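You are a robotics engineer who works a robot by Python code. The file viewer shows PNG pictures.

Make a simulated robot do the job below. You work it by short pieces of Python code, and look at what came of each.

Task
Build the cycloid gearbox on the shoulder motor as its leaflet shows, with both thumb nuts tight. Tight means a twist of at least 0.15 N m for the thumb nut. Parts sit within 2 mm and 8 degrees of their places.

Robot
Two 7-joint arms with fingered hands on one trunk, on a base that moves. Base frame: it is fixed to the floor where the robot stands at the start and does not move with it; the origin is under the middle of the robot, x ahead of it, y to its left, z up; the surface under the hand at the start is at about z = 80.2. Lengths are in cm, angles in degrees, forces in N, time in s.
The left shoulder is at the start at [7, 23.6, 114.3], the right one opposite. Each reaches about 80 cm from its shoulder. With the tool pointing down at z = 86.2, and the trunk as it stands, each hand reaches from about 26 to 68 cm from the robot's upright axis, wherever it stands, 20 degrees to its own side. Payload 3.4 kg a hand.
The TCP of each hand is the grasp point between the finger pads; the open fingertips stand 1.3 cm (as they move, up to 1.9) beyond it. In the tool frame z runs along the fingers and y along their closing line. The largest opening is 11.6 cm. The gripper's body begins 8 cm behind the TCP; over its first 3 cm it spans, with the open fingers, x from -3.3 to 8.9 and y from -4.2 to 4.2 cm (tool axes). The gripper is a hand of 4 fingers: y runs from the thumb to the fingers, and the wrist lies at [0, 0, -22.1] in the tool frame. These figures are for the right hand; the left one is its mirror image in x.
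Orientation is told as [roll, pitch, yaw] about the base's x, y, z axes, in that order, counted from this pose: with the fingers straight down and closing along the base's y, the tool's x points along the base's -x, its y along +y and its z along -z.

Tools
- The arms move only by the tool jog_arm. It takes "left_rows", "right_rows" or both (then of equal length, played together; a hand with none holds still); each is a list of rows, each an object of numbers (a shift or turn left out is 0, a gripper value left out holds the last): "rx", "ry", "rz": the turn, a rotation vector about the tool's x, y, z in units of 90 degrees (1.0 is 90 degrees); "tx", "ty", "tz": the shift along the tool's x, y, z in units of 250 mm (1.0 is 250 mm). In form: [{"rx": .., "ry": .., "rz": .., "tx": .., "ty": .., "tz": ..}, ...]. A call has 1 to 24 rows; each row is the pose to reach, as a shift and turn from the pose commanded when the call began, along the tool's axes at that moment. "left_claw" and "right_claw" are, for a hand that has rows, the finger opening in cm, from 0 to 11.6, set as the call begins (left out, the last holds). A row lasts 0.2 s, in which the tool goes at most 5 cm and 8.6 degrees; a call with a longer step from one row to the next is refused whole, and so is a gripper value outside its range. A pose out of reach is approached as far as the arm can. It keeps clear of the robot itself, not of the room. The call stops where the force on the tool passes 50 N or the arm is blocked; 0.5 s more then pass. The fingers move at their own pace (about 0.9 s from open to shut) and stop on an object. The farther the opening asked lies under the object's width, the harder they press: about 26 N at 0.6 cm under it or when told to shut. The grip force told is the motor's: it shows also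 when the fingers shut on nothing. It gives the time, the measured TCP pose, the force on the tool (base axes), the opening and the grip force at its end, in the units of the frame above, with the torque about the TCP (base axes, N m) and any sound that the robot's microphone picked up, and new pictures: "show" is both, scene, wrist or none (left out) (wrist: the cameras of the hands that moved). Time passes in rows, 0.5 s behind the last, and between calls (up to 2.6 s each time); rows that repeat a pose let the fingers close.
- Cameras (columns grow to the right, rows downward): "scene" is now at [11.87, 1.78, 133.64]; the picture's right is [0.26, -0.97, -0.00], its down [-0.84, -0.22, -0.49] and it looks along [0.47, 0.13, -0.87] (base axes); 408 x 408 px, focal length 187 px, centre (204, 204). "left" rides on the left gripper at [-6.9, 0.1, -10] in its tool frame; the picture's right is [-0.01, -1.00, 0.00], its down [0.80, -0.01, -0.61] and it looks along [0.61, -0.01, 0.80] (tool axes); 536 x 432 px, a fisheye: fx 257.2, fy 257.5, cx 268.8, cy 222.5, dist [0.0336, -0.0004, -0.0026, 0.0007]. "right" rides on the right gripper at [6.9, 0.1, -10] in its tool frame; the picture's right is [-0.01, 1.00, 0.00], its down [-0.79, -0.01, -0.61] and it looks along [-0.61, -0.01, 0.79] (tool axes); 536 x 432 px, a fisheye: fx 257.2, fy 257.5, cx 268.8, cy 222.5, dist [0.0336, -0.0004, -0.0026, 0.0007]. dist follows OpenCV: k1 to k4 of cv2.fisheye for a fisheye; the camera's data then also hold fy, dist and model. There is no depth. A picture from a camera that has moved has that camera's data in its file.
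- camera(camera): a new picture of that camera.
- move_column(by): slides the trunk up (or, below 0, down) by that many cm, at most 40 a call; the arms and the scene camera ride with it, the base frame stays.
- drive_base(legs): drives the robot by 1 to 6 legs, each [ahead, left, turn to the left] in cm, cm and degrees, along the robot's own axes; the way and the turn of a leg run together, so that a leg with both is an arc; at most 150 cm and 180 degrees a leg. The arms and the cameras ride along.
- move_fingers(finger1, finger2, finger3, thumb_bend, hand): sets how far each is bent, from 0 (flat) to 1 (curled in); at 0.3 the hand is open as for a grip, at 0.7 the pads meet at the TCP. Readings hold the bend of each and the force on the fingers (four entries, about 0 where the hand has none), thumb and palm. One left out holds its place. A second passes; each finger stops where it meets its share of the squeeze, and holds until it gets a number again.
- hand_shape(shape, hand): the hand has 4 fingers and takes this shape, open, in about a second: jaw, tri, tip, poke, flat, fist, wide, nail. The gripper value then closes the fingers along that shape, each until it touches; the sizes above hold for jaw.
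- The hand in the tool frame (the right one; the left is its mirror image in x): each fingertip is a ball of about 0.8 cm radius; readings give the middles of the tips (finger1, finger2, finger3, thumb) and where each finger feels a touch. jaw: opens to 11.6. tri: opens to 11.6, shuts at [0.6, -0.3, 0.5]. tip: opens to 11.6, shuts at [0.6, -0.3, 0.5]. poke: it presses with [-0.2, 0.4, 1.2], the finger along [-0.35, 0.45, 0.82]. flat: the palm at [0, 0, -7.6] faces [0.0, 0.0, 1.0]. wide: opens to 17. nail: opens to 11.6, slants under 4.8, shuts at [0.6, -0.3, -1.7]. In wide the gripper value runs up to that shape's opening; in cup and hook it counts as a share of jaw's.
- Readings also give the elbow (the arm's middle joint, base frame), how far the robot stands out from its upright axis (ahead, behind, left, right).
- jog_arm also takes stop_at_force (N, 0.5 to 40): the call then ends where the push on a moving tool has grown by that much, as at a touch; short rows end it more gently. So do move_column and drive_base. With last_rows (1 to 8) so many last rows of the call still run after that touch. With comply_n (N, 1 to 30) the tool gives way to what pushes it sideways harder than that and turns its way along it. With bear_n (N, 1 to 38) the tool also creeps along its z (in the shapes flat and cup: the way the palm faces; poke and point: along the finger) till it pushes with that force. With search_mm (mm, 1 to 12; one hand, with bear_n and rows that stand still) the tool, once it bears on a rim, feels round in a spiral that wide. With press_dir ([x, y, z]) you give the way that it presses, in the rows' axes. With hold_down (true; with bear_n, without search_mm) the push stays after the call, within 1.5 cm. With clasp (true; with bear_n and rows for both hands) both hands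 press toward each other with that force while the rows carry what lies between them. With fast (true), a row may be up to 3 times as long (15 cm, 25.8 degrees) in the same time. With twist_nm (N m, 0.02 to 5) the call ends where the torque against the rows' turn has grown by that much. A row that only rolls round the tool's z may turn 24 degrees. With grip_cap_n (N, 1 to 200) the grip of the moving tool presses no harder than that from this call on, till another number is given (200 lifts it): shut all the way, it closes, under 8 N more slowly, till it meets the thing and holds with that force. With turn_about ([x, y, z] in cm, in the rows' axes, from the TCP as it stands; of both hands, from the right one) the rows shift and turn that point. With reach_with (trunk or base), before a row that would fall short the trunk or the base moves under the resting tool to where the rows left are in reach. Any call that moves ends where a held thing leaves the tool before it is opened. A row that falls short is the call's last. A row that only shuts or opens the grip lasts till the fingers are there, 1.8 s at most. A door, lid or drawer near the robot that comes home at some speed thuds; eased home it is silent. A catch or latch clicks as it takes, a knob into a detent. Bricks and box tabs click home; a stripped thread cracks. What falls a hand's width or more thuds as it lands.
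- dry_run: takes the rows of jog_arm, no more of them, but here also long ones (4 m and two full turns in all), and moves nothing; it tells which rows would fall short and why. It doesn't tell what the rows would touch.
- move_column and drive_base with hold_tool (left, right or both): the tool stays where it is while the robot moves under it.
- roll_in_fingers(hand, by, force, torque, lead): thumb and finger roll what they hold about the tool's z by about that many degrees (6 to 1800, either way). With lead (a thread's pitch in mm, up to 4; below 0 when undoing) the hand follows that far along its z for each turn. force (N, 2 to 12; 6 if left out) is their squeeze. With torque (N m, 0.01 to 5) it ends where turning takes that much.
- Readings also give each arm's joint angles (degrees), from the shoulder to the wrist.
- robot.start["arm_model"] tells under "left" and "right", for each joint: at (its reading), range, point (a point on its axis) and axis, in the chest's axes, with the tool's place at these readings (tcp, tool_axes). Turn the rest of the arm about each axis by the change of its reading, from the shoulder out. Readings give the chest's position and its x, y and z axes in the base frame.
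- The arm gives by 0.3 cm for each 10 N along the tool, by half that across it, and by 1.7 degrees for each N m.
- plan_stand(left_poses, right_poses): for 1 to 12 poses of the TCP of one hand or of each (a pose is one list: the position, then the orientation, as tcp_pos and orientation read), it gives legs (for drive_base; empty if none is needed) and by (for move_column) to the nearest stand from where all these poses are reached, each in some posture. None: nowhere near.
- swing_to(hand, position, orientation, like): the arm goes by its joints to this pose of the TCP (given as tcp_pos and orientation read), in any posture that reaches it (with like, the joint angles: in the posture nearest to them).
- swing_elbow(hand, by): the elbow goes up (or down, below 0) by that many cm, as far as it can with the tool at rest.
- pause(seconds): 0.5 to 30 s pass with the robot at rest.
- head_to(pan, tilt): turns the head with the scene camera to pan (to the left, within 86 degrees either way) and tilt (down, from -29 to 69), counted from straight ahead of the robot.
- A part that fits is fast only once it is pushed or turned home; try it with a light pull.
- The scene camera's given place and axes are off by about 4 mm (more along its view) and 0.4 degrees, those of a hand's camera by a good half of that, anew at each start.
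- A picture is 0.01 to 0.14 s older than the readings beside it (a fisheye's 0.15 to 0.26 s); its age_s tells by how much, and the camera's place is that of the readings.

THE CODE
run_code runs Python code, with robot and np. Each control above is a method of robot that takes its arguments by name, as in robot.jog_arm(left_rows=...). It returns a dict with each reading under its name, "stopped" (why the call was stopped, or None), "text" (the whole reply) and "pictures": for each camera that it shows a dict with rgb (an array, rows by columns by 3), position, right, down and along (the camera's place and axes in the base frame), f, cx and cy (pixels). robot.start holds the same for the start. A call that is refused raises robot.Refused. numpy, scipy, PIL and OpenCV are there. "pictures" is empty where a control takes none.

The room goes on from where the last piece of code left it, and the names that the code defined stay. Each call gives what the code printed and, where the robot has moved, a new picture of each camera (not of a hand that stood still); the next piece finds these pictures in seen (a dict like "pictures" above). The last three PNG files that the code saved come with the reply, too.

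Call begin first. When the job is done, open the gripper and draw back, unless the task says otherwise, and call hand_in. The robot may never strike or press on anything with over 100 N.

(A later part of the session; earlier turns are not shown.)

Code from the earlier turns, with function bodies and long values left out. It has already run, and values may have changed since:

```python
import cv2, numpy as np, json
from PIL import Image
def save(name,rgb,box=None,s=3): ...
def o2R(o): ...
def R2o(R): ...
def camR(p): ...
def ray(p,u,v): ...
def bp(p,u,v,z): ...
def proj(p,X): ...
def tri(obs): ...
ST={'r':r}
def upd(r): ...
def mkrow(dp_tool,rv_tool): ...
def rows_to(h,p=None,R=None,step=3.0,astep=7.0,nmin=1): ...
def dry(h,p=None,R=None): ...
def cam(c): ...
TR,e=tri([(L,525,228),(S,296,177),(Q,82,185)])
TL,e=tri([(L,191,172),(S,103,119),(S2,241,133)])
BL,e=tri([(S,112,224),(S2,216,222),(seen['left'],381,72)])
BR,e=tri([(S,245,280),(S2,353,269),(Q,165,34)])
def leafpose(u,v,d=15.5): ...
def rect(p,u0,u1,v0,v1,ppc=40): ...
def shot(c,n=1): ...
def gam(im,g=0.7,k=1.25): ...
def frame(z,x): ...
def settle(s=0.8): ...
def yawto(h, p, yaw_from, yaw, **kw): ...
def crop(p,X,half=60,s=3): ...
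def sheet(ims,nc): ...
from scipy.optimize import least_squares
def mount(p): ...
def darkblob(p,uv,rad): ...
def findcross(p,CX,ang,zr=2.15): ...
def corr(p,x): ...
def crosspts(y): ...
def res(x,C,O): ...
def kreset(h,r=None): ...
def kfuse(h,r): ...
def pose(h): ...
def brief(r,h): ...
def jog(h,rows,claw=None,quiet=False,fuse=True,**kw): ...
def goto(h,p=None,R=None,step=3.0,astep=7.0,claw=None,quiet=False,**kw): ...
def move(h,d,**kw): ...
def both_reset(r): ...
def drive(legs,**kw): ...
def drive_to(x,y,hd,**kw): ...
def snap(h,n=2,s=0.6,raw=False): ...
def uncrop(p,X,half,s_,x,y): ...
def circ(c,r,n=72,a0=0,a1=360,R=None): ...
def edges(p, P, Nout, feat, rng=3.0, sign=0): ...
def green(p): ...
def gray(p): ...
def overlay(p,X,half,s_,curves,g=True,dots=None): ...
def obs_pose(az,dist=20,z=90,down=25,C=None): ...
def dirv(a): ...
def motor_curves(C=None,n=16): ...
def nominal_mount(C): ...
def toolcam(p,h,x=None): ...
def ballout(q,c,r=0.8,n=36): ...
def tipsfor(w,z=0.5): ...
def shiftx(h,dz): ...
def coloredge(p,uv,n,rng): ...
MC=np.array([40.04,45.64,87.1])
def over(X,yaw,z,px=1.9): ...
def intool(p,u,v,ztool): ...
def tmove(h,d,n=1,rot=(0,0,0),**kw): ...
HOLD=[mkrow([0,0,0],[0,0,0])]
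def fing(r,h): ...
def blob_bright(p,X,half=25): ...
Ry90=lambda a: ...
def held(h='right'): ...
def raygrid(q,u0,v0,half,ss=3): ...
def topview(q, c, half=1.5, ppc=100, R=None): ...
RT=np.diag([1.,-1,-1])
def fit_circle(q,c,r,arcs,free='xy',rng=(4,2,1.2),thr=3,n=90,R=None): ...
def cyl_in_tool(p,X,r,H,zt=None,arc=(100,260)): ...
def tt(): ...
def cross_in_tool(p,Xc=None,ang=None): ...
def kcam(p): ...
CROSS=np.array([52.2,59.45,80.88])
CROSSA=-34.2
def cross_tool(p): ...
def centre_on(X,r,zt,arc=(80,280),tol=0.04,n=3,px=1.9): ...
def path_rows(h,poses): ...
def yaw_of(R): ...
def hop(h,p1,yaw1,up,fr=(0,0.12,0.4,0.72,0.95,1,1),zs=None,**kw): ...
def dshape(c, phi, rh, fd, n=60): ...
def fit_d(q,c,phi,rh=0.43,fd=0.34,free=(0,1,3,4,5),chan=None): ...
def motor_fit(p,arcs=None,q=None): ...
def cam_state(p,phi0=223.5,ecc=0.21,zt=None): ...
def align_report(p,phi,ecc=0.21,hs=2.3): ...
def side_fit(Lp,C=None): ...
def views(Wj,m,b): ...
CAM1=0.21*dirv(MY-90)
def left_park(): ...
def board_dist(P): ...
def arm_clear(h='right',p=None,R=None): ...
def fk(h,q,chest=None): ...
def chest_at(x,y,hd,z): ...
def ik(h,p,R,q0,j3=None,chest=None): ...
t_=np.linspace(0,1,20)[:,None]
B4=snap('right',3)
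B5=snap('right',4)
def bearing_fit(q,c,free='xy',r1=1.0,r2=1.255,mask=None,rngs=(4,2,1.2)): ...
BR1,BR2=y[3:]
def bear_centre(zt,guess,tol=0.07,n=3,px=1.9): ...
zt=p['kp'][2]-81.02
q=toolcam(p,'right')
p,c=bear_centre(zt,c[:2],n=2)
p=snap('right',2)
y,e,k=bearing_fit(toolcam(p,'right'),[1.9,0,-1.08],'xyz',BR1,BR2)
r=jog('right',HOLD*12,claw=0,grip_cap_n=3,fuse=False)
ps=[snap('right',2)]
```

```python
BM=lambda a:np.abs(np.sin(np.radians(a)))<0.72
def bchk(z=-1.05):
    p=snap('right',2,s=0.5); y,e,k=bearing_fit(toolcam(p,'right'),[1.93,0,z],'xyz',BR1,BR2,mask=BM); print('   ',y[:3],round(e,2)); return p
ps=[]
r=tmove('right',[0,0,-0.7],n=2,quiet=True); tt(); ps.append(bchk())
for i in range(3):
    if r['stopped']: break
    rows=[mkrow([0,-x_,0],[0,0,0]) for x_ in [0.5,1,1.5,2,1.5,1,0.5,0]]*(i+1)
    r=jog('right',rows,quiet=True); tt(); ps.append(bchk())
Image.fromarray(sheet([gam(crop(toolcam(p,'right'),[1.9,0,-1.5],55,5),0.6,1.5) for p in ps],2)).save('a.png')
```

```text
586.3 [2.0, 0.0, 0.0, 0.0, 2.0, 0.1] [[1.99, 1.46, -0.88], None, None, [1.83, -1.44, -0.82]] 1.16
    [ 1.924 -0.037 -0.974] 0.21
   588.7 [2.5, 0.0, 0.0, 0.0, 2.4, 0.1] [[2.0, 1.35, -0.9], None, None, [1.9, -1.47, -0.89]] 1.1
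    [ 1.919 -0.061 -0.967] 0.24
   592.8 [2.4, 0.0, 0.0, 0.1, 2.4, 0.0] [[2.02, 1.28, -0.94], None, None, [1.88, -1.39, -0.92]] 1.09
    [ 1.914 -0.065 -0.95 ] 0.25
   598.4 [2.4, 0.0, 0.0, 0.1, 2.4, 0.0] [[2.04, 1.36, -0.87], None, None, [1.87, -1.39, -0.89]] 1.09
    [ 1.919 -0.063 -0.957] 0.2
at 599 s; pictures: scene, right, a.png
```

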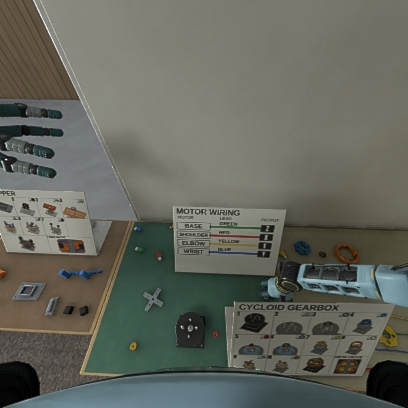

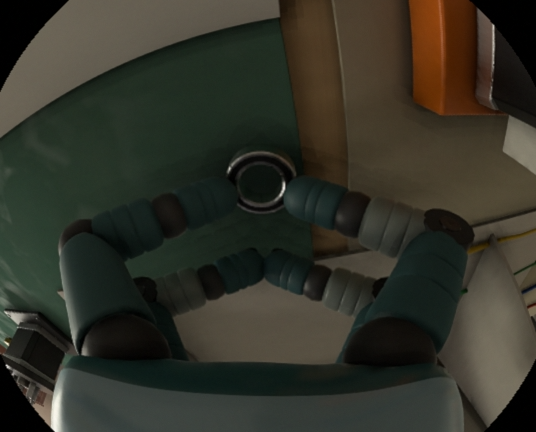

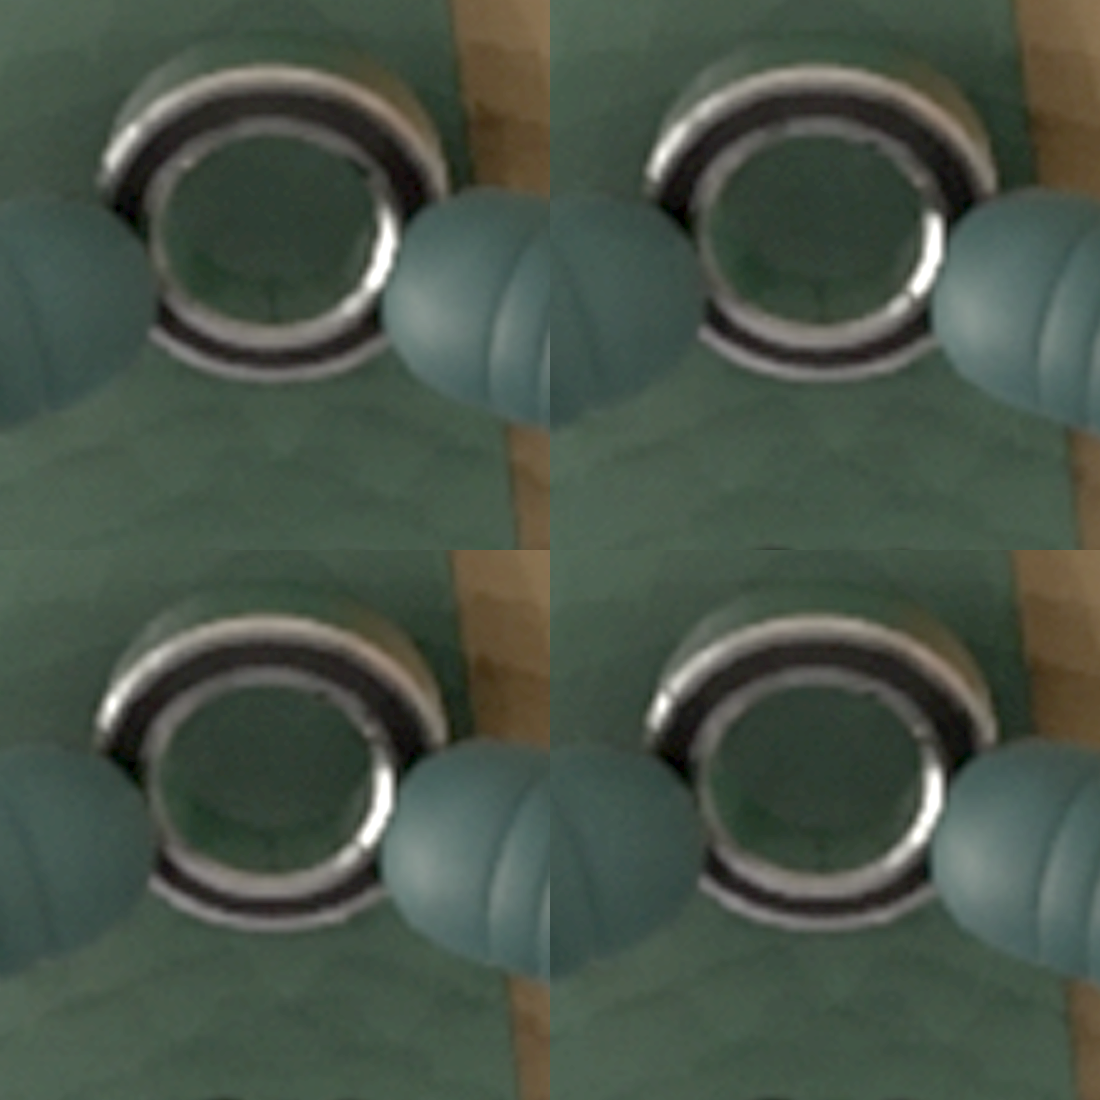

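```python
def pred_clear(p,R,dj3=0):
    q0=np.array(ST['r']['right_joint angles']); q,e=ik('right',np.array(p),R,q0,q0[2]+dj3); pts=fk('right',q)[2]
    return board_dist(pts[5]+(pts[3]-pts[5])*t_)['gear'],round(e,2),q.round(0)
z=pose('right')[0][2]+0.6
way=[(50.3,16,-200),(51.8,22,-190),(53,28,-188),(54,34,-188),(55,40,-188)]
for x_,y_,yw in way: print(pred_clear(over([x_,y_,0],yw,z),o2R([0,0,yw])))
for x_,y_,yw in way:
    c_,e,_=pred_clear(over([x_,y_,0],yw,z),o2R([0,0,yw]),4)
    if c_<5.0: print('too near',c_); break
    goto('right',over([x_,y_,0],yw,z),[0,0,yw],step=0.8,astep=3,quiet=True); tt(); arm_clear()
p=bchk()
```

```text
(6.5, np.float64(0.0), array([  51.,   44., -111.,   87.,   53.,  -45.,  168.]))
(7.3, np.float64(0.0), array([  52.,   35., -111.,   85.,   53.,  -49.,  164.]))
(7.8, np.float64(0.0), array([  52.,   25., -111.,   80.,   54.,  -52.,  166.]))
(8.0, np.float64(0.0), array([  51.,   14., -111.,   72.,   56.,  -54.,  168.]))
(8.1, np.float64(0.0), array([  50.,    2., -111.,   61.,   60.,  -55.,  167.]))
   600.6 [2.3, 0.1, 0.0, 0.1, 2.4, 0.0] [[2.01, 1.34, -0.97], None, None, [1.91, -1.36, -0.92]] 1.09
   elbow [ 34.94   0.58 125.6 ] forearm axis {'gear': 6.2, 'wiring': 18.4} hand axis {'gear': 9.3, 'wiring': 11.9} hand surface {'gear': 11.1, 'wiring': 4.4}
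   602.8 [2.3, 0.0, 0.1, 0.1, 2.4, 0.1] [[1.98, 1.29, -0.86], None, None, [1.89, -1.34, -0.93]] 1.09
   elbow [ 37.17   3.63 124.01] forearm axis {'gear': 6.9, 'wiring': 18.0} hand axis {'gear': 9.9, 'wiring': 11.5} hand surface {'gear': 11.5, 'wiring': 3.8}
   604.8 [2.3, 0.0, 0.1, 0.0, 2.3, 0.1] [[2.02, 1.33, -0.88], None, None, [1.87, -1.36, -0.87]] 1.09
   elbow [ 39.18   7.3  122.46] forearm axis {'gear': 7.3, 'wiring': 17.8} hand axis {'gear': 10.2, 'wiring': 11.3} hand surface {'gear': 11.8, 'wiring': 3.7}
   606.7 [2.3, 0.0, 0.1, 0.0, 2.4, 0.1] [[1.96, 1.3, -0.83], None, None, [1.84, -1.36, -0.87]] 1.09
   elbow [ 40.47  12.23 121.47] forearm axis {'gear': 7.5, 'wiring': 17.8} hand axis {'gear': 10.9, 'wiring': 11.3} hand surface {'gear': 12.4, 'wiring': 3.6}
   608.8 [2.3, 0.0, 0.0, 0.0, 2.1, 0.0] [[2.03, 1.35, -0.92], None, None, [1.85, -1.45, -0.91]] 1.09
   elbow [ 41.11  17.96 120.82] forearm axis {'gear': 7.5, 'wiring': 17.8} hand axis {'gear': 14.1, 'wiring': 11.3} hand surface {'gear': 15.2, 'wiring': 3.6}
    [ 1.925 -0.062 -0.95 ] 0.21
at 609 s; pictures: scene, right
```

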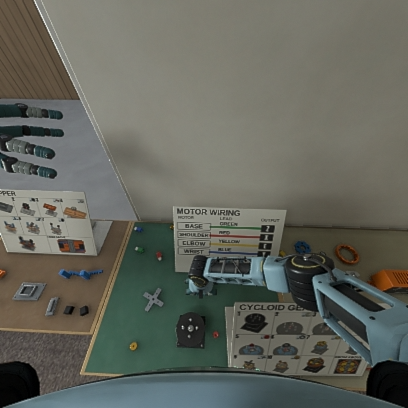

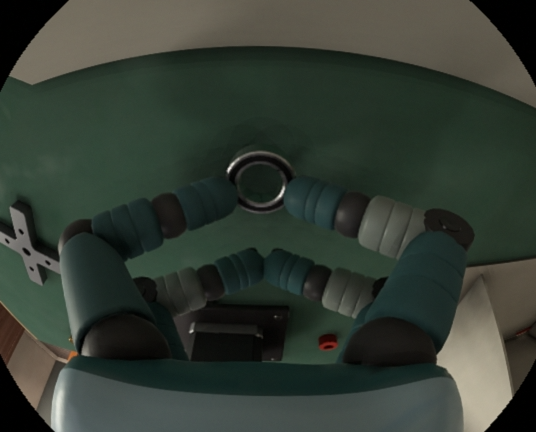

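```python
def sim(seq):
    q0=np.array(ST['r']['right_joint angles'])
    for (bx,by,hd,zc),(x_,y_,z_,yw) in seq:
        ch=chest_at(bx,by,hd,zc); o=[]
        for dj in (0,8):
            q,e=ik('right',over([x_,y_,0],yw,z_),o2R([0,0,yw]),q0,q0[2]+dj,ch); pts=fk('right',q,ch)[2]
            o.append((board_dist(pts[5]+(pts[3]-pts[5])*t_)['gear'],board_dist(pts[1]+(pts[3]-pts[1])*t_)['gear'],float(round(e,2)),int(q[3]),int(q[6])))
        print((bx,by,zc),(x_,y_,yw),o)
sim([((15,54,-7,140.6),(55,40,z,-188)),((15,54,-7,140.6),(54,46,z,-170)),((15,54,-7,140.6),(52.5,51,z,-140)),((15,54,-7,130),(52.5,51,z,-140)),((6,60,-7,130),(52.5,51,z,-140)),((6,60,-7,122),(52.5,51,z,-140)),((6,60,-7,122),(50.6,57,z,-124)),((-3,60,-7,115),(50.6,57,z,-124))])
print(pose('left')[0])
```

```text
(15, 54, 140.6) (55, 40, -188) [(6.9, 16.0, 0.0, 66, 155), (6.1, 15.0, 0.0, 66, 152)]
(15, 54, 140.6) (54, 46, -170) [(7.5, 15.1, 0.0, 62, 141), (6.6, 14.2, 0.0, 62, 138)]
(15, 54, 140.6) (52.5, 51, -140) [(8.7, 14.7, 0.0, 59, 114), (8.0, 13.8, 0.0, 59, 111)]
(15, 54, 130) (52.5, 51, -140) [(5.4, 8.8, 0.0, 85, 125), (3.6, 6.5, 0.0, 85, 121)]
(6, 60, 130) (52.5, 51, -140) [(7.3, 13.3, 0.0, 68, 105), (6.6, 12.6, 0.0, 68, 104)]
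(6, 60, 122) (52.5, 51, -140) [(4.6, 9.8, 0.0, 82, 110), (3.6, 8.9, 0.0, 82, 109)]
(6, 60, 122) (50.6, 57, -124) [(6.6, 9.1, 0.0, 80, 100), (5.8, 8.2, 0.0, 80, 99)]
(-3, 60, 115) (50.6, 57, -124) [(11.2, 14.2, 0.0, 56, 83), (10.7, 13.6, 0.0, 56, 83)]
[ 63.93  64.92 142.91]
at 609 s; pictures: none, as the robot has not moved
```

```python
sim([((11,47,-7,140.6),(55,40,z,-188)),((11,47,-7,136),(55,40,z,-188)),((6,50,-7,136),(55,40,z,-188)),((6,62,-7,136),(55,40,z,-188)),((6,62,-7,136),(52.5,51,z,-140)),((6,62,-7,136),(50.6,57,z,-124))])
move('right',[-1,0,0.5],step=0.5,quiet=True)
r=drive_to(11,47,-7,hold_tool='right'); tt(); arm_clear(); print(r['right_tcp_pos'])
r=both_reset(robot.move_column(by=-4.5,hold_tool='right')); tt(); arm_clear(); print(r['right_tcp_pos'],r['chest position'])
r=drive_to(6,50,-7,hold_tool='right'); tt(); arm_clear(); print(r['right_tcp_pos'])
r=drive_to(6,62,-7,hold_tool='right'); tt(); arm_clear(); print(r['right_tcp_pos'],r['left_tcp_pos'])
p=bchk()
```

```text
(11, 47, 140.6) (55, 40, -188) [(6.1, 16.4, 0.0, 41, 147), (5.6, 15.9, 0.0, 41, 145)]
(11, 47, 136) (55, 40, -188) [(5.8, 13.4, 0.0, 58, 155), (5.1, 12.4, 0.0, 58, 153)]
(6, 50, 136) (55, 40, -188) [(5.0, 16.0, 0.0, 42, 140), (4.5, 15.5, 0.0, 42, 139)]
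(6, 62, 136) (55, 40, -188) [(5.7, 17.8, 0.0, 53, 133), (5.2, 17.3, 0.0, 53, 132)]
(6, 62, 136) (52.5, 51, -140) [(10.2, 16.9, 0.0, 55, 98), (9.8, 16.4, 0.0, 55, 96)]
(6, 62, 136) (50.6, 57, -124) [(13.4, 16.8, 0.0, 53, 87), (13.1, 16.4, 0.0, 53, 86)]
base [10.66, 46.72, -7.1] None
   612.6 [2.2, 0.0, 0.0, 0.1, 2.3, 0.0] [[2.06, 1.25, -0.95], None, None, [1.9, -1.42, -0.82]] 1.09
   elbow [ 34.92  21.84 121.62] forearm axis {'gear': 5.4, 'wiring': 19.1} hand axis {'gear': 13.1, 'wiring': 12.6} hand surface {'gear': 14.0, 'wiring': 5.0}
[51.88, 40.51, 81.8]
   614.0 [2.2, 0.0, 0.0, 0.1, 2.2, 0.1] [[2.1, 1.25, -0.84], None, None, [1.98, -1.34, -0.9]] 1.09
   elbow [ 35.96  18.48 119.05] forearm axis {'gear': 5.0, 'wiring': 19.2} hand axis {'gear': 13.0, 'wiring': 12.6} hand surface {'gear': 14.0, 'wiring': 5.0}
[51.9, 40.49, 81.82] [11.05, 46.95, 136.1]
base [5.72, 50.36, -7.2] None
   617.6 [2.2, 0.0, 0.0, 0.0, 2.3, 0.0] [[2.0, 1.35, -0.93], None, None, [1.97, -1.45, -0.92]] 1.09
   elbow [ 31.51  23.18 119.61] forearm axis {'gear': 4.0, 'wiring': 19.2} hand axis {'gear': 12.9, 'wiring': 12.7} hand surface {'gear': 13.9, 'wiring': 5.0}
[51.74, 40.42, 81.66]
base [6.36, 62.03, -7.1] None
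   620.6 [2.2, 0.0, 0.1, 0.1, 2.3, 0.0] [[2.06, 1.45, -0.84], None, None, [2.08, -1.35, -0.89]] 1.11
   elbow [ 30.04  26.77 120.63] forearm axis {'gear': 4.9, 'wiring': 19.1} hand axis {'gear': 13.2, 'wiring': 12.6} hand surface {'gear': 14.1, 'wiring': 4.9}
[51.9, 40.7, 81.67] [52.04, 83.13, 138.25]
    [ 1.92  -0.044 -0.915] 0.27
at 621 s; pictures: scene, right, left
```

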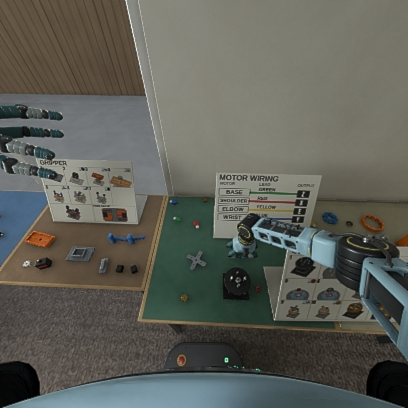

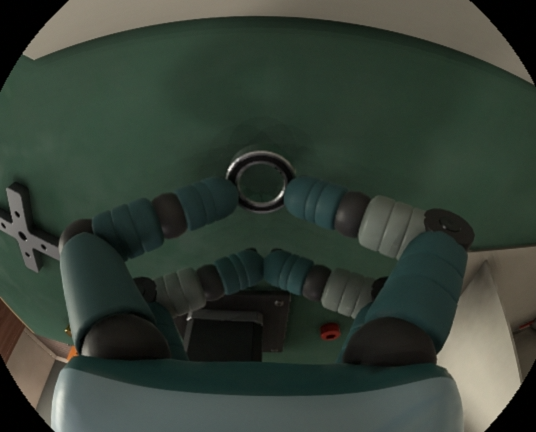

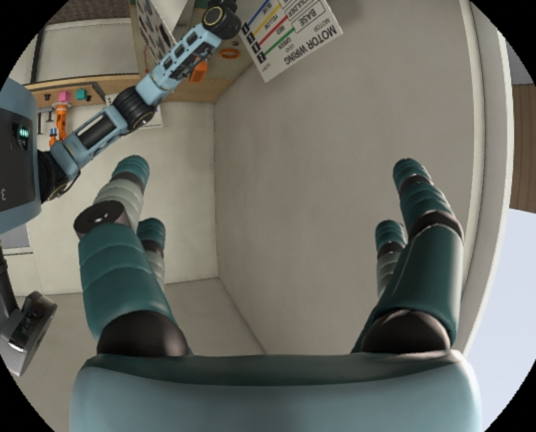

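```python
z=81.7
for x_,y_,yw in [(54,46,-170),(52.5,51,-140),(50.6,57.0,-124)]:
    goto('right',over([x_,y_,0],yw,z),[0,0,yw],step=0.8,astep=4,quiet=True); tt()
arm_clear()
p=bchk(); q=kcam(p)
Image.fromarray(overlay(q,CROSS,110,4,[crosspts(np.r_[CROSS,CROSSA,2.259])])).save('a.png')
```

```text
623.0 [2.3, 0.0, 0.1, 0.0, 2.3, 0.0] [[1.99, 1.36, -0.94], None, None, [2.01, -1.37, -0.88]] 1.11
   624.9 [2.3, 0.0, 0.0, 0.1, 2.3, 0.0] [[2.03, 1.37, -0.86], None, None, [1.97, -1.33, -0.94]] 1.11
   627.1 [2.3, 0.0, 0.0, 0.1, 2.3, 0.0] [[1.96, 1.46, -0.87], None, None, [1.99, -1.42, -0.87]] 1.11
   elbow [ 32.01  35.77 119.93] forearm axis {'gear': 13.3, 'wiring': 23.3} hand axis {'gear': 24.4, 'wiring': 16.8} hand surface {'gear': 21.5, 'wiring': 7.9}
    [ 1.922 -0.049 -0.898] 0.33
at 628 s; pictures: scene, right, a.png
```

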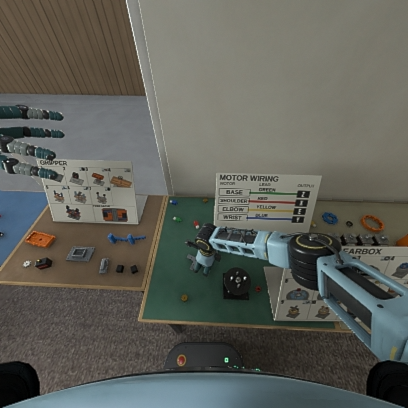

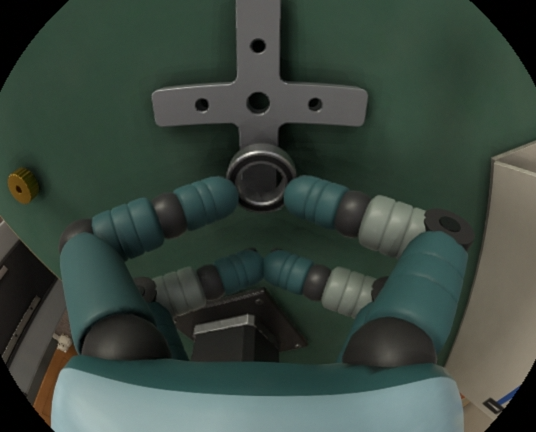

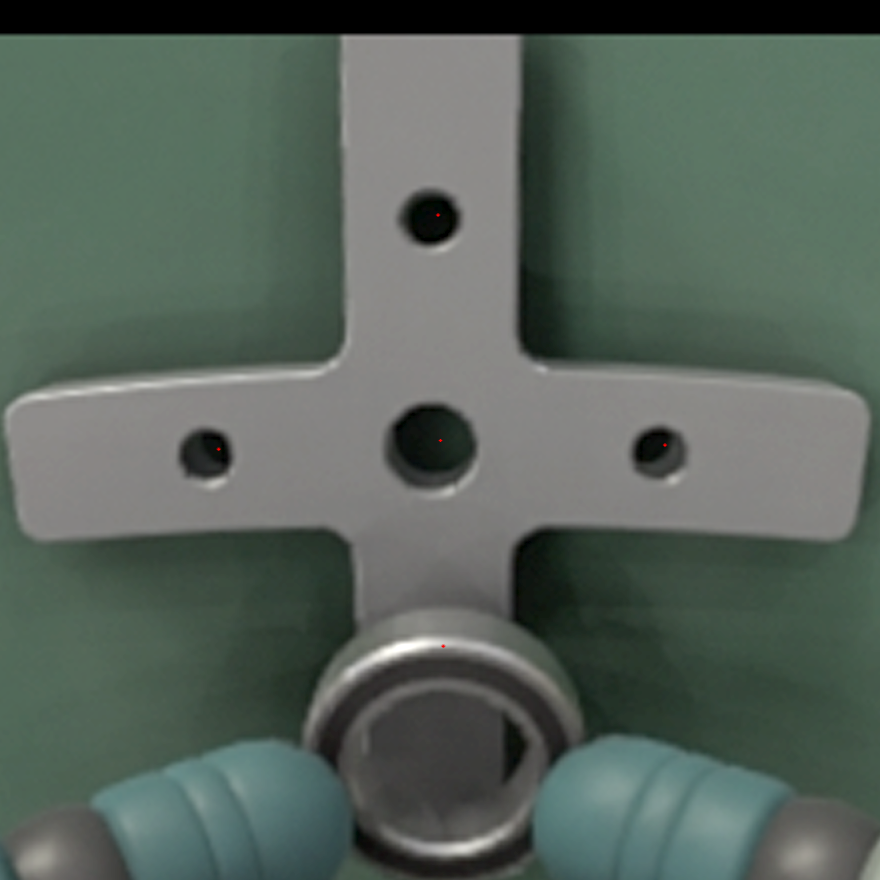

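```python
tmove('right',[0,-0.07,0.4],n=2,quiet=True,fuse=False)
r=tmove('right',[0,0,0.55],n=6,stop_at_force=1.8,fuse=False); tt()
r=jog('right',HOLD*4,claw=3.6,fuse=False,quiet=True); tt()
tmove('right',[0,0,-2],n=3,quiet=True); p=snap('right',2)
goto('right',[45,55,98],quiet=True)
r=drive_to(-4,59,-7.5,hold_tool='right')
r=both_reset(robot.move_column(by=116-r['chest position'][2],hold_tool='right')); print(r['chest position'],r['left_tcp_pos'],r['right_tcp_pos']); arm_clear()
sc=cam('scene')
corn=np.array([TL,TR,BL,BR])
Image.fromarray(overlay(sc,(TL+BR)/2,110,4,[corn,corn+0.01])).save('a.png')
Image.fromarray(gam(crop(kcam(p),[50.6,57,81.5],60,6))).save('b.png')
```

```text
t=630.0 stop=stopped in row 6 (right hand): the force on the tool changed by as much as was asked; the commanded pose now lies on the row's line, as far along as the tool got pos=[49.39, 55.42, 80.9] ori=[-0.2, -0.1, -123.8] F=[-0.4, -0.1, -0.5] T=[0.01, -0.06, -0.02] w=1.12 gf=2.8
    right_touch : [[1.93, 1.38, -0.88], None, None, [2.03, -1.39, -0.88]]
    stopped in row 6 (right hand) : the force on the tool changed by as much as was asked; the commanded pose now lies on the row's line, as far along as the tool got
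   630.0 [2.5, 0.1, 0.0, 0.0, 2.4, 0.1] [[1.93, 1.38, -0.88], None, None, [2.03, -1.39, -0.88]] 1.12
   631.8 [0.0, 0.0, 0.0, 0.0, 0.0, 0.0] None 3.62
base [-4.17, 58.92, -7.5] None
[-3.98, 59.23, 115.99] [41.5, 80.04, 117.98] [44.91, 54.89, 98.06]
   elbow [ 26.83  30.48 115.33] forearm axis {'gear': 15.0, 'wiring': 35.1} hand axis {'gear': 22.6, 'wiring': 28.6} hand surface {'gear': 17.9, 'wiring': 19.6}
at 642 s; pictures: scene, right, left, a.png, b.png
```

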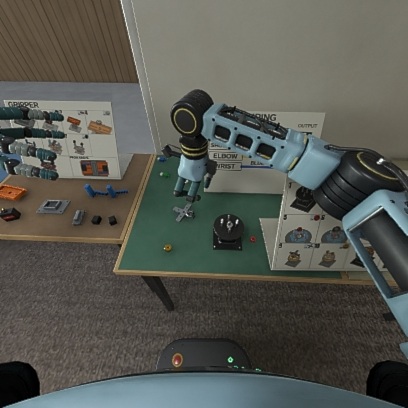

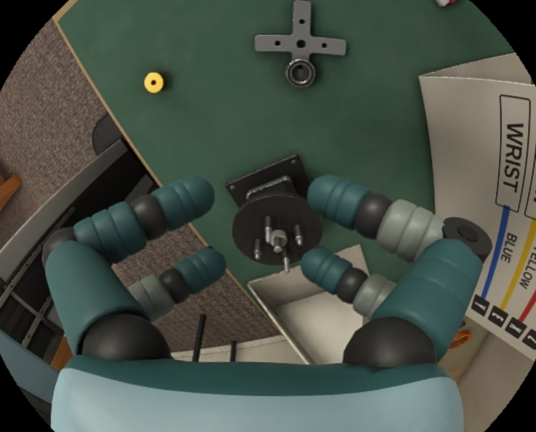

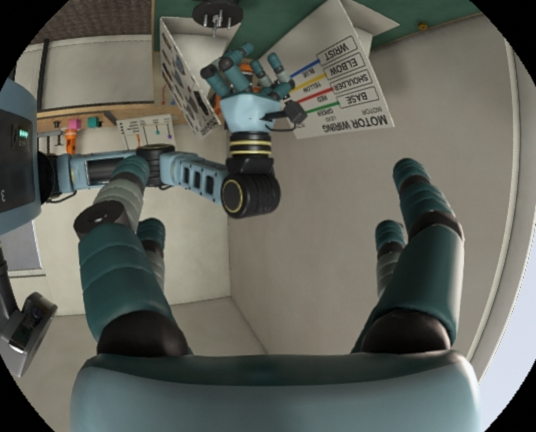

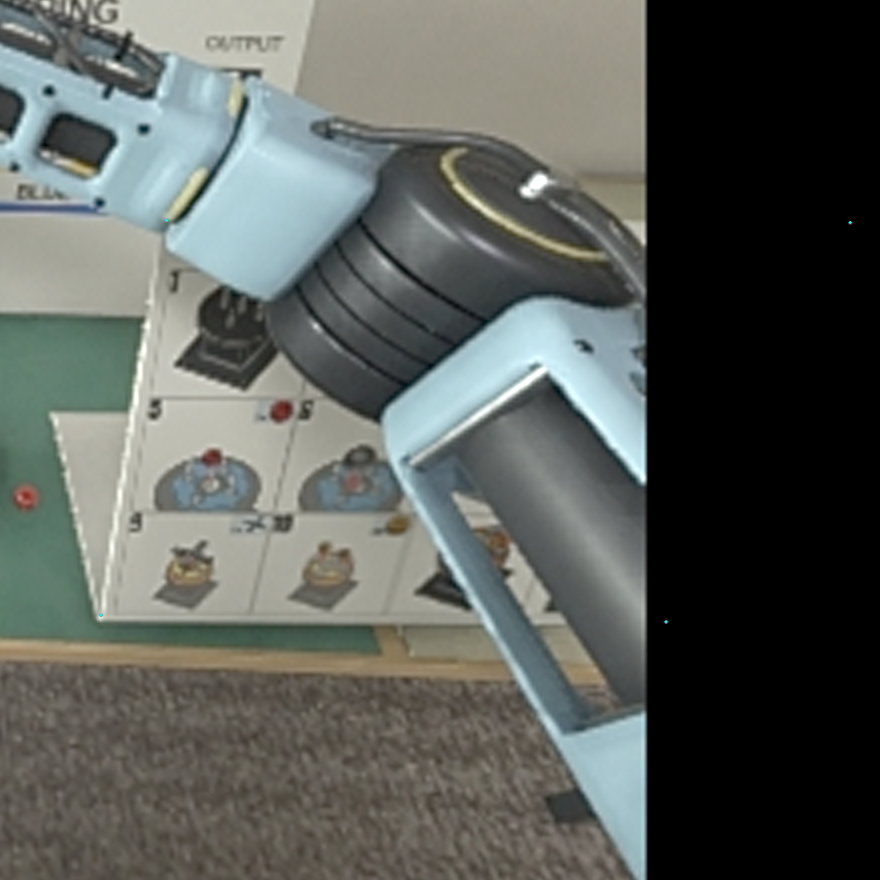

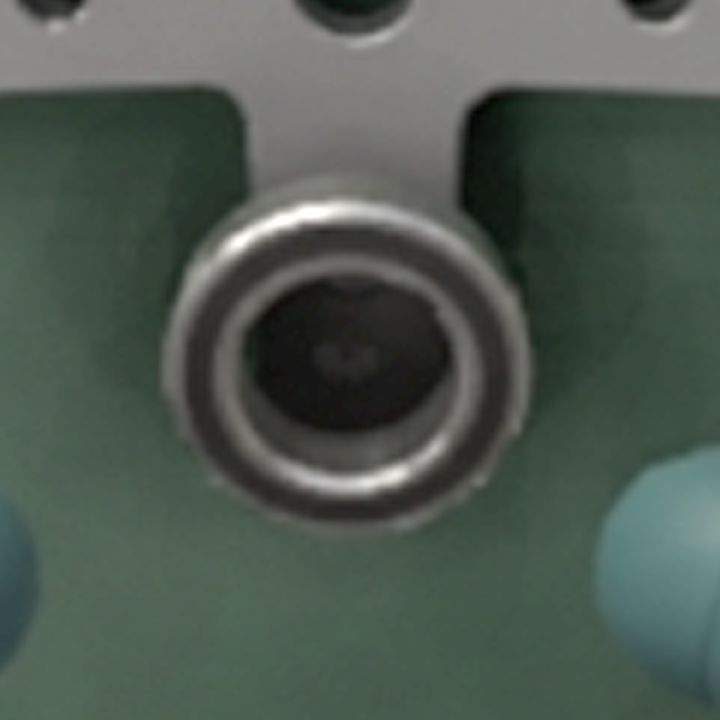

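```python
def cross_tool(p,use=(0,1,2,3,4)):
    q=kcam(p); o=findcross(q,CROSS,CROSSA,2.25); use=list(use)
    f=lambda y:(proj(q,crosspts(np.r_[y,2.259]))-o)[use].ravel()
    s=least_squares(f,np.r_[CROSS,CROSSA]); return s.x,np.abs(s.fun).max()
BP=np.array([50.58,56.98,81.75])
goto('right',over(BP,-124,90),[0,0,-124],claw=3.5,quiet=True); goto('right',over(BP,-124,81.2),step=1.5,quiet=True); arm_clear()
p=snap('right',3); cx,e=cross_tool(p,(0,1,2,3)); print(cx,e)
zt=p['kp'][2]-(cx[2]+0.8); y,e,k=bearing_fit(toolcam(p,'right'),[1.9,0,zt],'xyab',BR1,BR2,rngs=(7,4,2,1.2)); print(y,e)
tmove('right',[y[0]-1.9,y[1],zt+1.98],n=3,quiet=True,fuse=False)
p=snap('right',3); cx,e=cross_tool(p,(0,1,2,3)); print(cx,e)
zt=p['kp'][2]-(cx[2]+0.8); y,e,k=bearing_fit(toolcam(p,'right'),[1.9,0,zt],'xyab',BR1,BR2,rngs=(7,4,2,1.2)); print(y,e)
BR1,BR2=y[3:]
p,c=bear_centre(zt,y[:2],tol=0.06)
q=toolcam(p,'right')
Image.fromarray(np.hstack([topview(q,c,2,150,RT),overlay(q,c,50,6,[circ(c,1.4,36),circ(c+[0,0,0.8],1.4,36),circ(c+[0,0,0.8],0.87,24)])])).save('a.png')
```

```text
elbow [ 26.14  36.2  108.18] forearm axis {'gear': 11.9, 'wiring': 23.0} hand axis {'gear': 24.4, 'wiring': 16.6} hand surface {'gear': 21.7, 'wiring': 7.7}
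[ 52.106  59.44   80.946 -34.577] 0.1356217995640776
[ 1.746 -0.207 -0.533  1.044  1.271] 0.16950139029390357
[ 52.067  59.369  81.086 -34.552] 0.10530650475736536
[ 1.798  0.015 -2.119  1.05   1.277] 0.13806679295094443
   bearing in tool [ 1.8    0.01  -2.119] 0.15 139 [49.306 55.431 79.767]
   bearing in tool [ 1.939  0.026 -2.119] 0.15 140 [49.259 55.343 79.767]
at 649 s; pictures: scene, right, a.png
```

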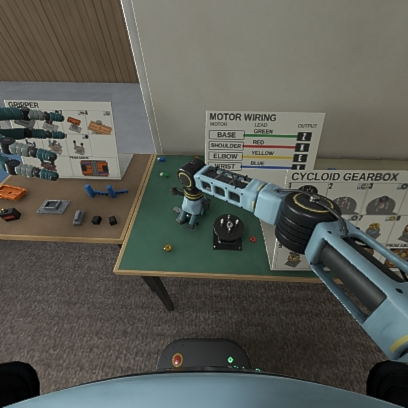

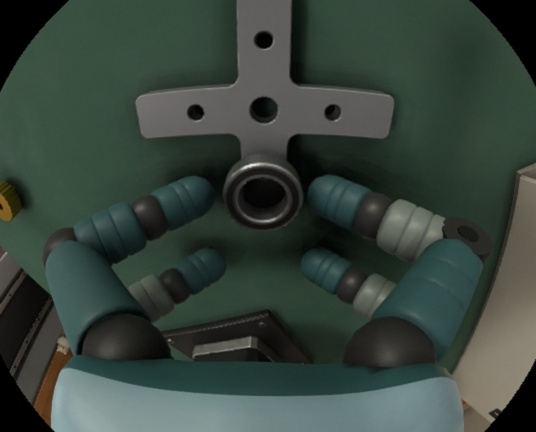

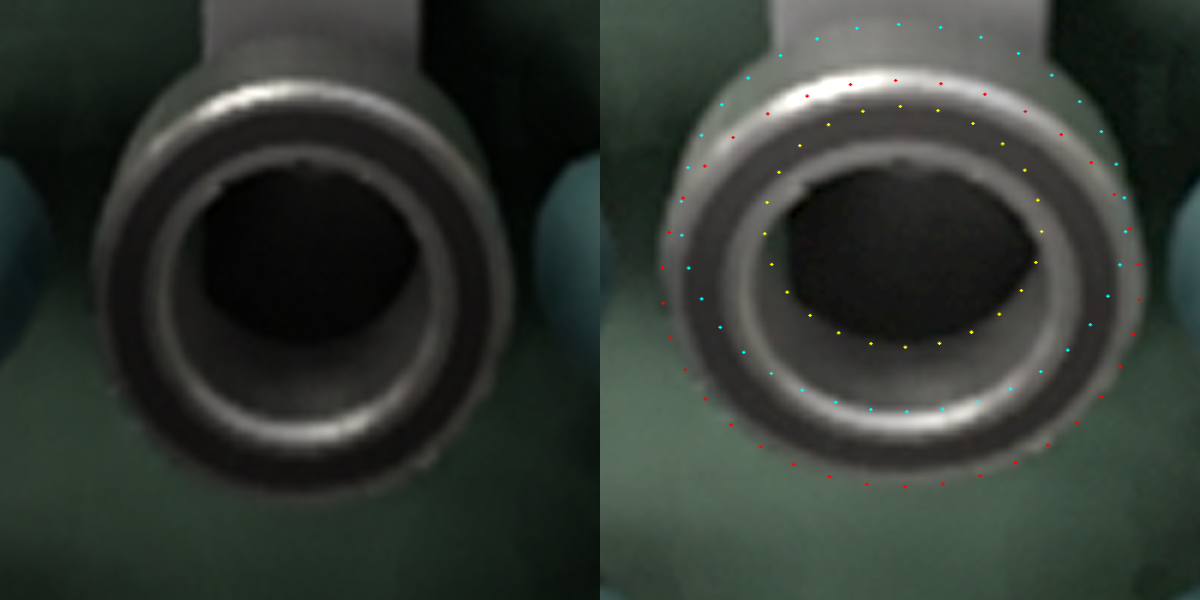

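```python
tmove('right',[0,0,-0.1],quiet=True,fuse=False)
r=jog('right',HOLD*12,claw=0,grip_cap_n=2,fuse=False); tt()
p=snap('right',3); cx,e=cross_tool(p,(0,1,2,3)); BZ=p['kp'][2]-(cx[2]+0.8); print('BZ',BZ); bchk(BZ)
tmove('right',[0,0,-1.0],n=2,quiet=True); tt(); bchk(BZ)
pp,R=pose('right'); goto('right',[pp[0],pp[1],90.6],step=1.5,quiet=True); tt()
goto('right',over(MC+CAM1,-55,90.6),[0,0,-55],step=1.5,astep=7); tt()
p,R=obs_pose(103,21,90.5)
goto('left',p+[1,10,8],R,quiet=True); goto('left',p,R,step=2); tt()
Bh=bchk(BZ); m,e,n,P=motor_fit(Bh); print(m,e,n)
Lj=snap('left',3); Image.fromarray(gam(crop(Lj,MC+[0,0,3],60,8))[::-1,::-1]).save('a.png')
```

```text
t=651.9 stop=None pos=[49.17, 55.35, 79.87] ori=[-0.1, 0.0, -124.0] F=[0.1, 0.4, 0.5] T=[0.03, -0.01, 0.0] w=1.64 gf=1.5
    right_mean force : [-0.11, 0.07, 0.06]
    right_touch : [[1.8, 1.42, -1.87], None, None, [1.84, -1.44, -1.69]]
   651.9 [1.9, 0.0, 0.0, 0.0, 1.8, 0.0] [[1.8, 1.42, -1.87], None, None, [1.84, -1.44, -1.69]] 1.64
BZ -2.0269042197040648
    [ 2.043 -0.043 -2.04 ] 0.22
   653.8 [1.8, 0.0, 0.1, 0.0, 1.8, 0.1] [[1.9, 1.41, -1.79], None, None, [1.83, -1.44, -1.71]] 1.64
    [ 2.13  -0.039 -2.161] 0.18
   656.2 [1.8, 0.0, 0.0, 0.0, 1.8, 0.0] [[1.86, 1.42, -1.79], None, None, [1.92, -1.4, -1.71]] 1.64
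t=658.6 stop=None pos=[41.11, 43.81, 90.54] ori=[0.2, 0.1, -55.0] F=[-0.3, -0.2, -0.1] T=[-0.01, -0.01, -0.03] w=1.64 gf=1.9
    right_touch : [[1.89, 1.32, -1.78], None, None, [1.9, -1.35, -1.72]]
   658.6 [1.8, 0.0, 0.0, 0.0, 1.8, 0.1] [[1.89, 1.32, -1.78], None, None, [1.9, -1.35, -1.72]] 1.64
t=662.8 stop=None pos=[38.5, 54.66, 92.61] ori=[0.0, 64.8, 103.0] F=[0.3, 1.1, -0.4] T=[-0.05, 0.01, 0.0] w=11.57 gf=0.0
   662.8 [1.9, 0.0, 0.0, 0.0, 1.8, 0.1] [[1.93, 1.49, -1.77], None, None, [1.87, -1.41, -1.71]] 1.64
    [ 2.185 -0.019 -2.229] 0.23
[40.002 45.529 87.178] 0.2267022349879468 100
at 664 s; pictures: scene, right, left, a.png
```

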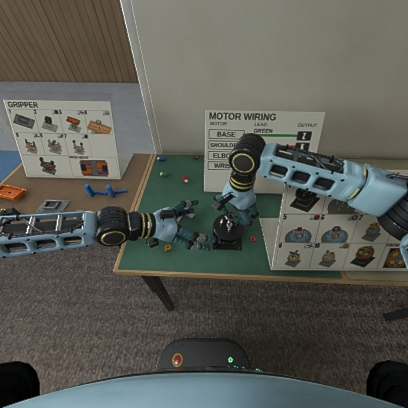

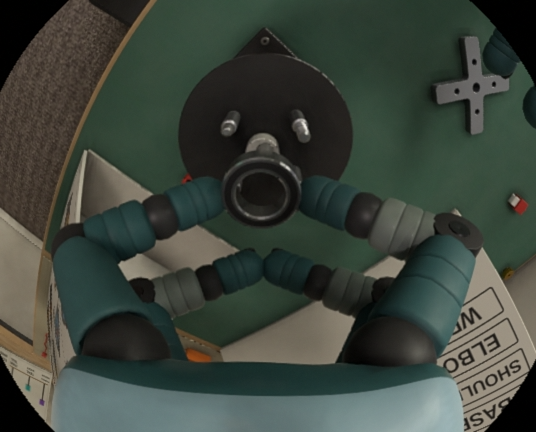

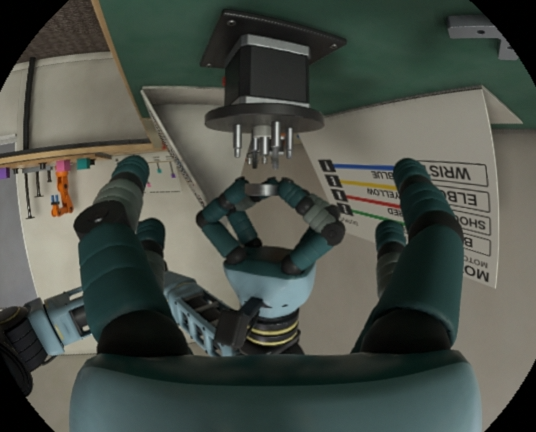

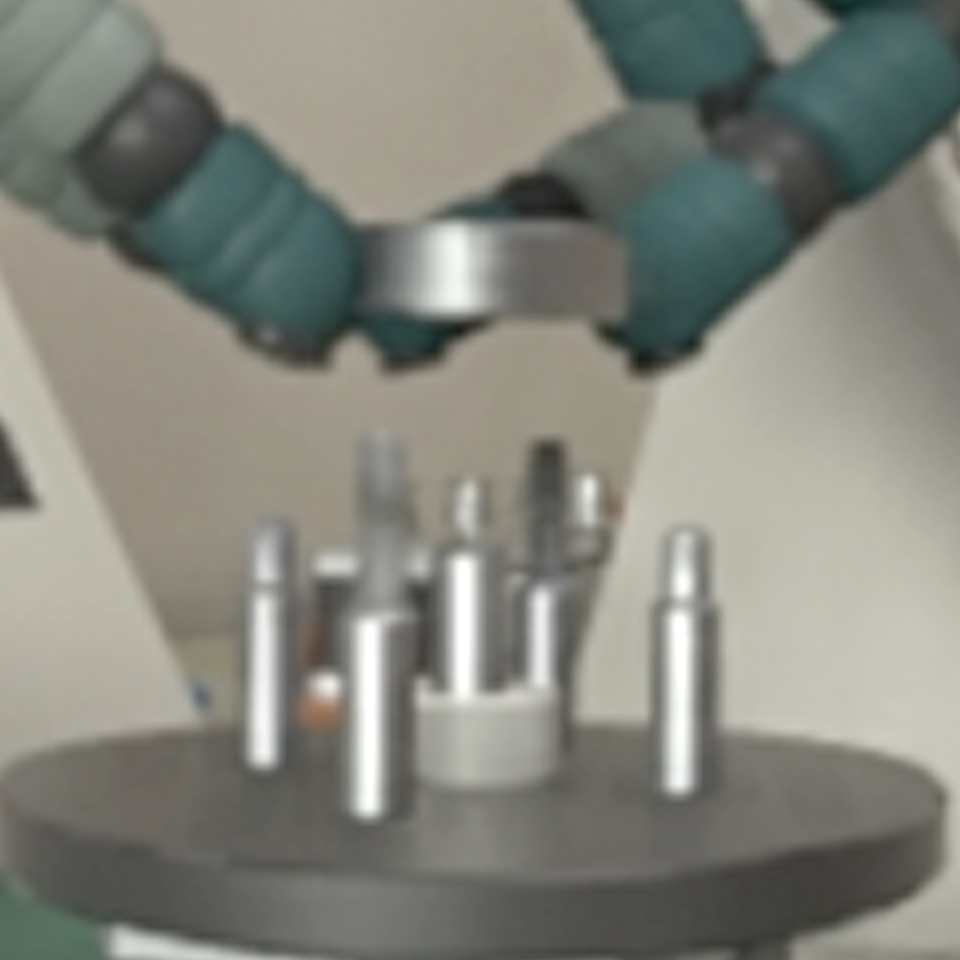

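```python
BZ=-2.07
def bear_report(p,target,ztop):
    q=toolcam(p,'right'); y,e,k=bearing_fit(q,[1.98,0,BZ],'xyab',BR1,BR2,mask=lambda a:np.abs(np.sin(np.radians(a)))<0.9)
    m,em,n,P=motor_fit(p); b=p['kp']+p['kR']@(y[:3]+[0,0,0.8]); err=m+target+[0,0,ztop]-b
    print('bearing',y,round(e,2),'motor',m,round(em,2),n,'| to go',p['kR'].T@err); return p['kR'].T@err,m,y[:3]
et,m,c=bear_report(Bh,CAM1,0.85)
tmove('right',[et[0],et[1],et[2]-1.9],n=4,quiet=True,fuse=False)
for gap in (1.0,0.35):
    p=snap('right',3); et,m,c=bear_report(p,CAM1,0.85)
    tmove('right',[et[0]*0.8,et[1]*0.8,et[2]-gap],n=3,quiet=True,fuse=False); tt()
p=snap('right',4); et,m,c=bear_report(p,CAM1,0.85)
def bviews(p,m,c,target,ztop):
    cw=p['kp']+p['kR']@c
    Image.fromarray(np.hstack([overlay(kcam(p),cw,48,8,[circ(cw,1.4,36),circ(cw-[0,0,0.8],0.87,36),circ(m+target+[0,0,ztop],0.85,36)]),gam(crop(kcam(p),cw,48,8))])).save('b.png')
    Lj=snap('left',3); ml,e=side_fit(Lj)
    Image.fromarray(overlay(Lj,ml+[0,0,1.8],70,9,[circ(cw-m+ml-[0,0,0.8],1.4,24),circ(ml+target+[0,0,ztop],0.85,24)])[::-1,::-1][300:1000]).save('a.png')
bviews(p,m,c,CAM1,0.85)
```

```text
bearing [ 2.099 -0.007 -2.07   1.047  1.317] 0.42 motor [40.002 45.529 87.178] 0.23 100 | to go [-0.232 -0.078  3.808]
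bearing [ 2.101 -0.006 -2.07   1.049  1.315] 0.46 motor [40.059 45.58  87.148] 0.19 127 | to go [0.007 0.076 1.93 ]
   666.7 [1.7, 0.0, 0.0, 0.0, 1.8, 0.0] [[1.97, 1.38, -1.72], None, None, [1.93, -1.39, -1.71]] 1.64
bearing [ 2.1   -0.013 -2.07   1.054  1.313] 0.42 motor [40.022 45.499 87.138] 0.2 129 | to go [-0.044 -0.055  1.01 ]
   668.4 [1.8, 0.0, 0.0, 0.0, 1.9, 0.1] [[1.93, 1.36, -1.67], None, None, [1.93, -1.4, -1.65]] 1.64
bearing [ 2.092 -0.024 -2.07   1.067  1.306] 0.23 motor [40.091 45.505 87.136] 0.18 118 | to go [-0.035  0.059  0.352]
at 670 s; pictures: scene, right, b.png, a.png
```

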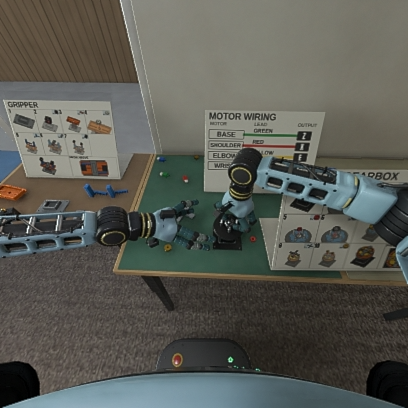

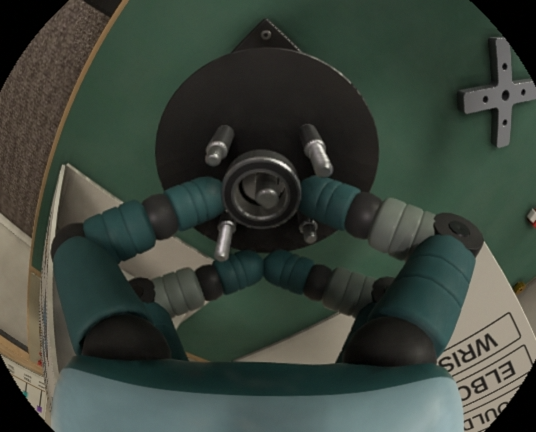

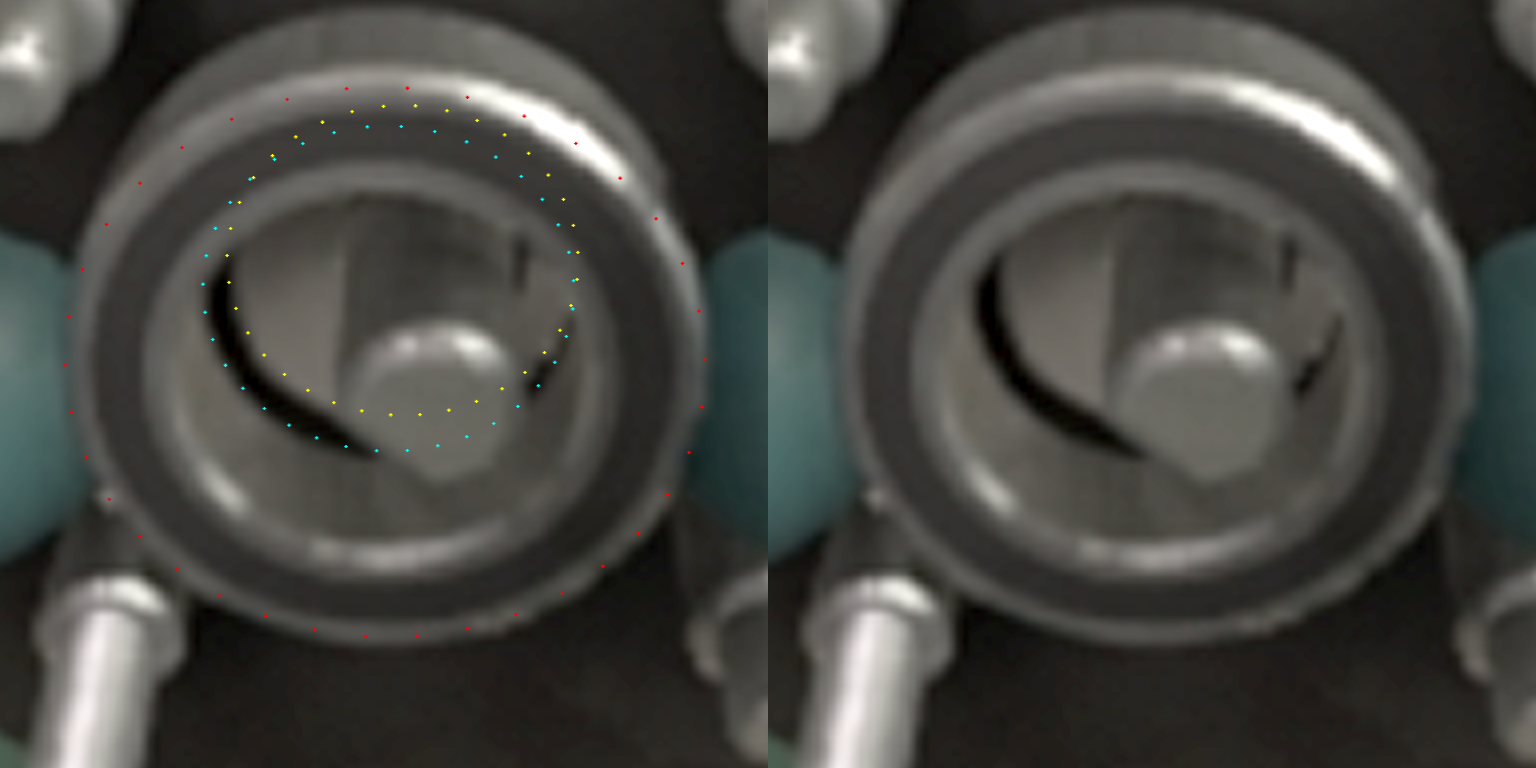

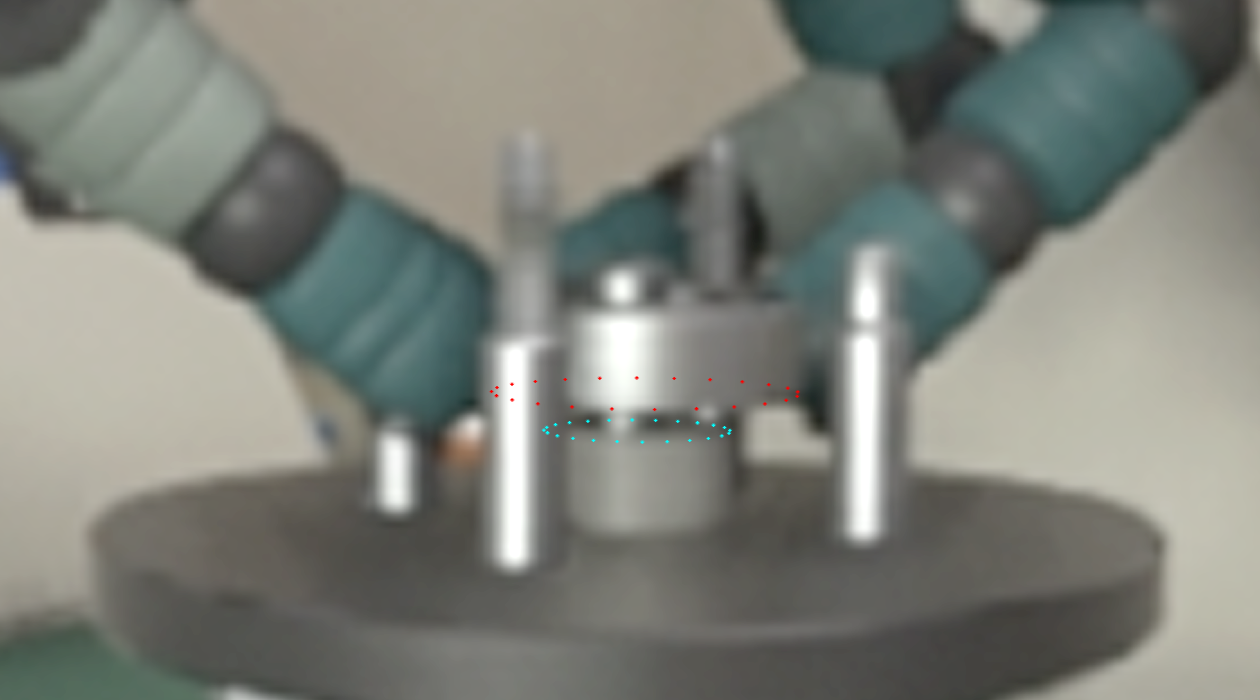

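```python
tmove('right',[0,0.04,0.2],n=2,quiet=True,fuse=False)
p=snap('right',3); et,m,c=bear_report(p,CAM1,0.85)
tmove('right',[(et[0]+0.03)*0.6,et[1]*0.6,0.25],n=2,quiet=True,fuse=False); tt()
p=snap('right',3); et,m,c=bear_report(p,CAM1,0.85); print(ST['r']['right_mean force'])
bviews(p,m,c,CAM1,0.85)
```

```text
bearing [ 2.105 -0.013 -2.07   1.054  1.314] 0.41 motor [40.102 45.458 87.167] 0.2 111 | to go [-0.092 -0.008  0.121]
   671.7 [1.8, 0.1, 0.0, 0.0, 1.8, 0.0] [[1.92, 1.38, -1.67], None, None, [1.92, -1.45, -1.78]] 1.64
bearing [ 2.109 -0.018 -2.07   1.066  1.318] 0.39 motor [40.022 45.477 87.141] 0.2 113 | to go [ 0.002 -0.054 -0.103]
[0.17, -0.17, -0.55]
at 673 s; pictures: scene, right, b.png, a.png
```

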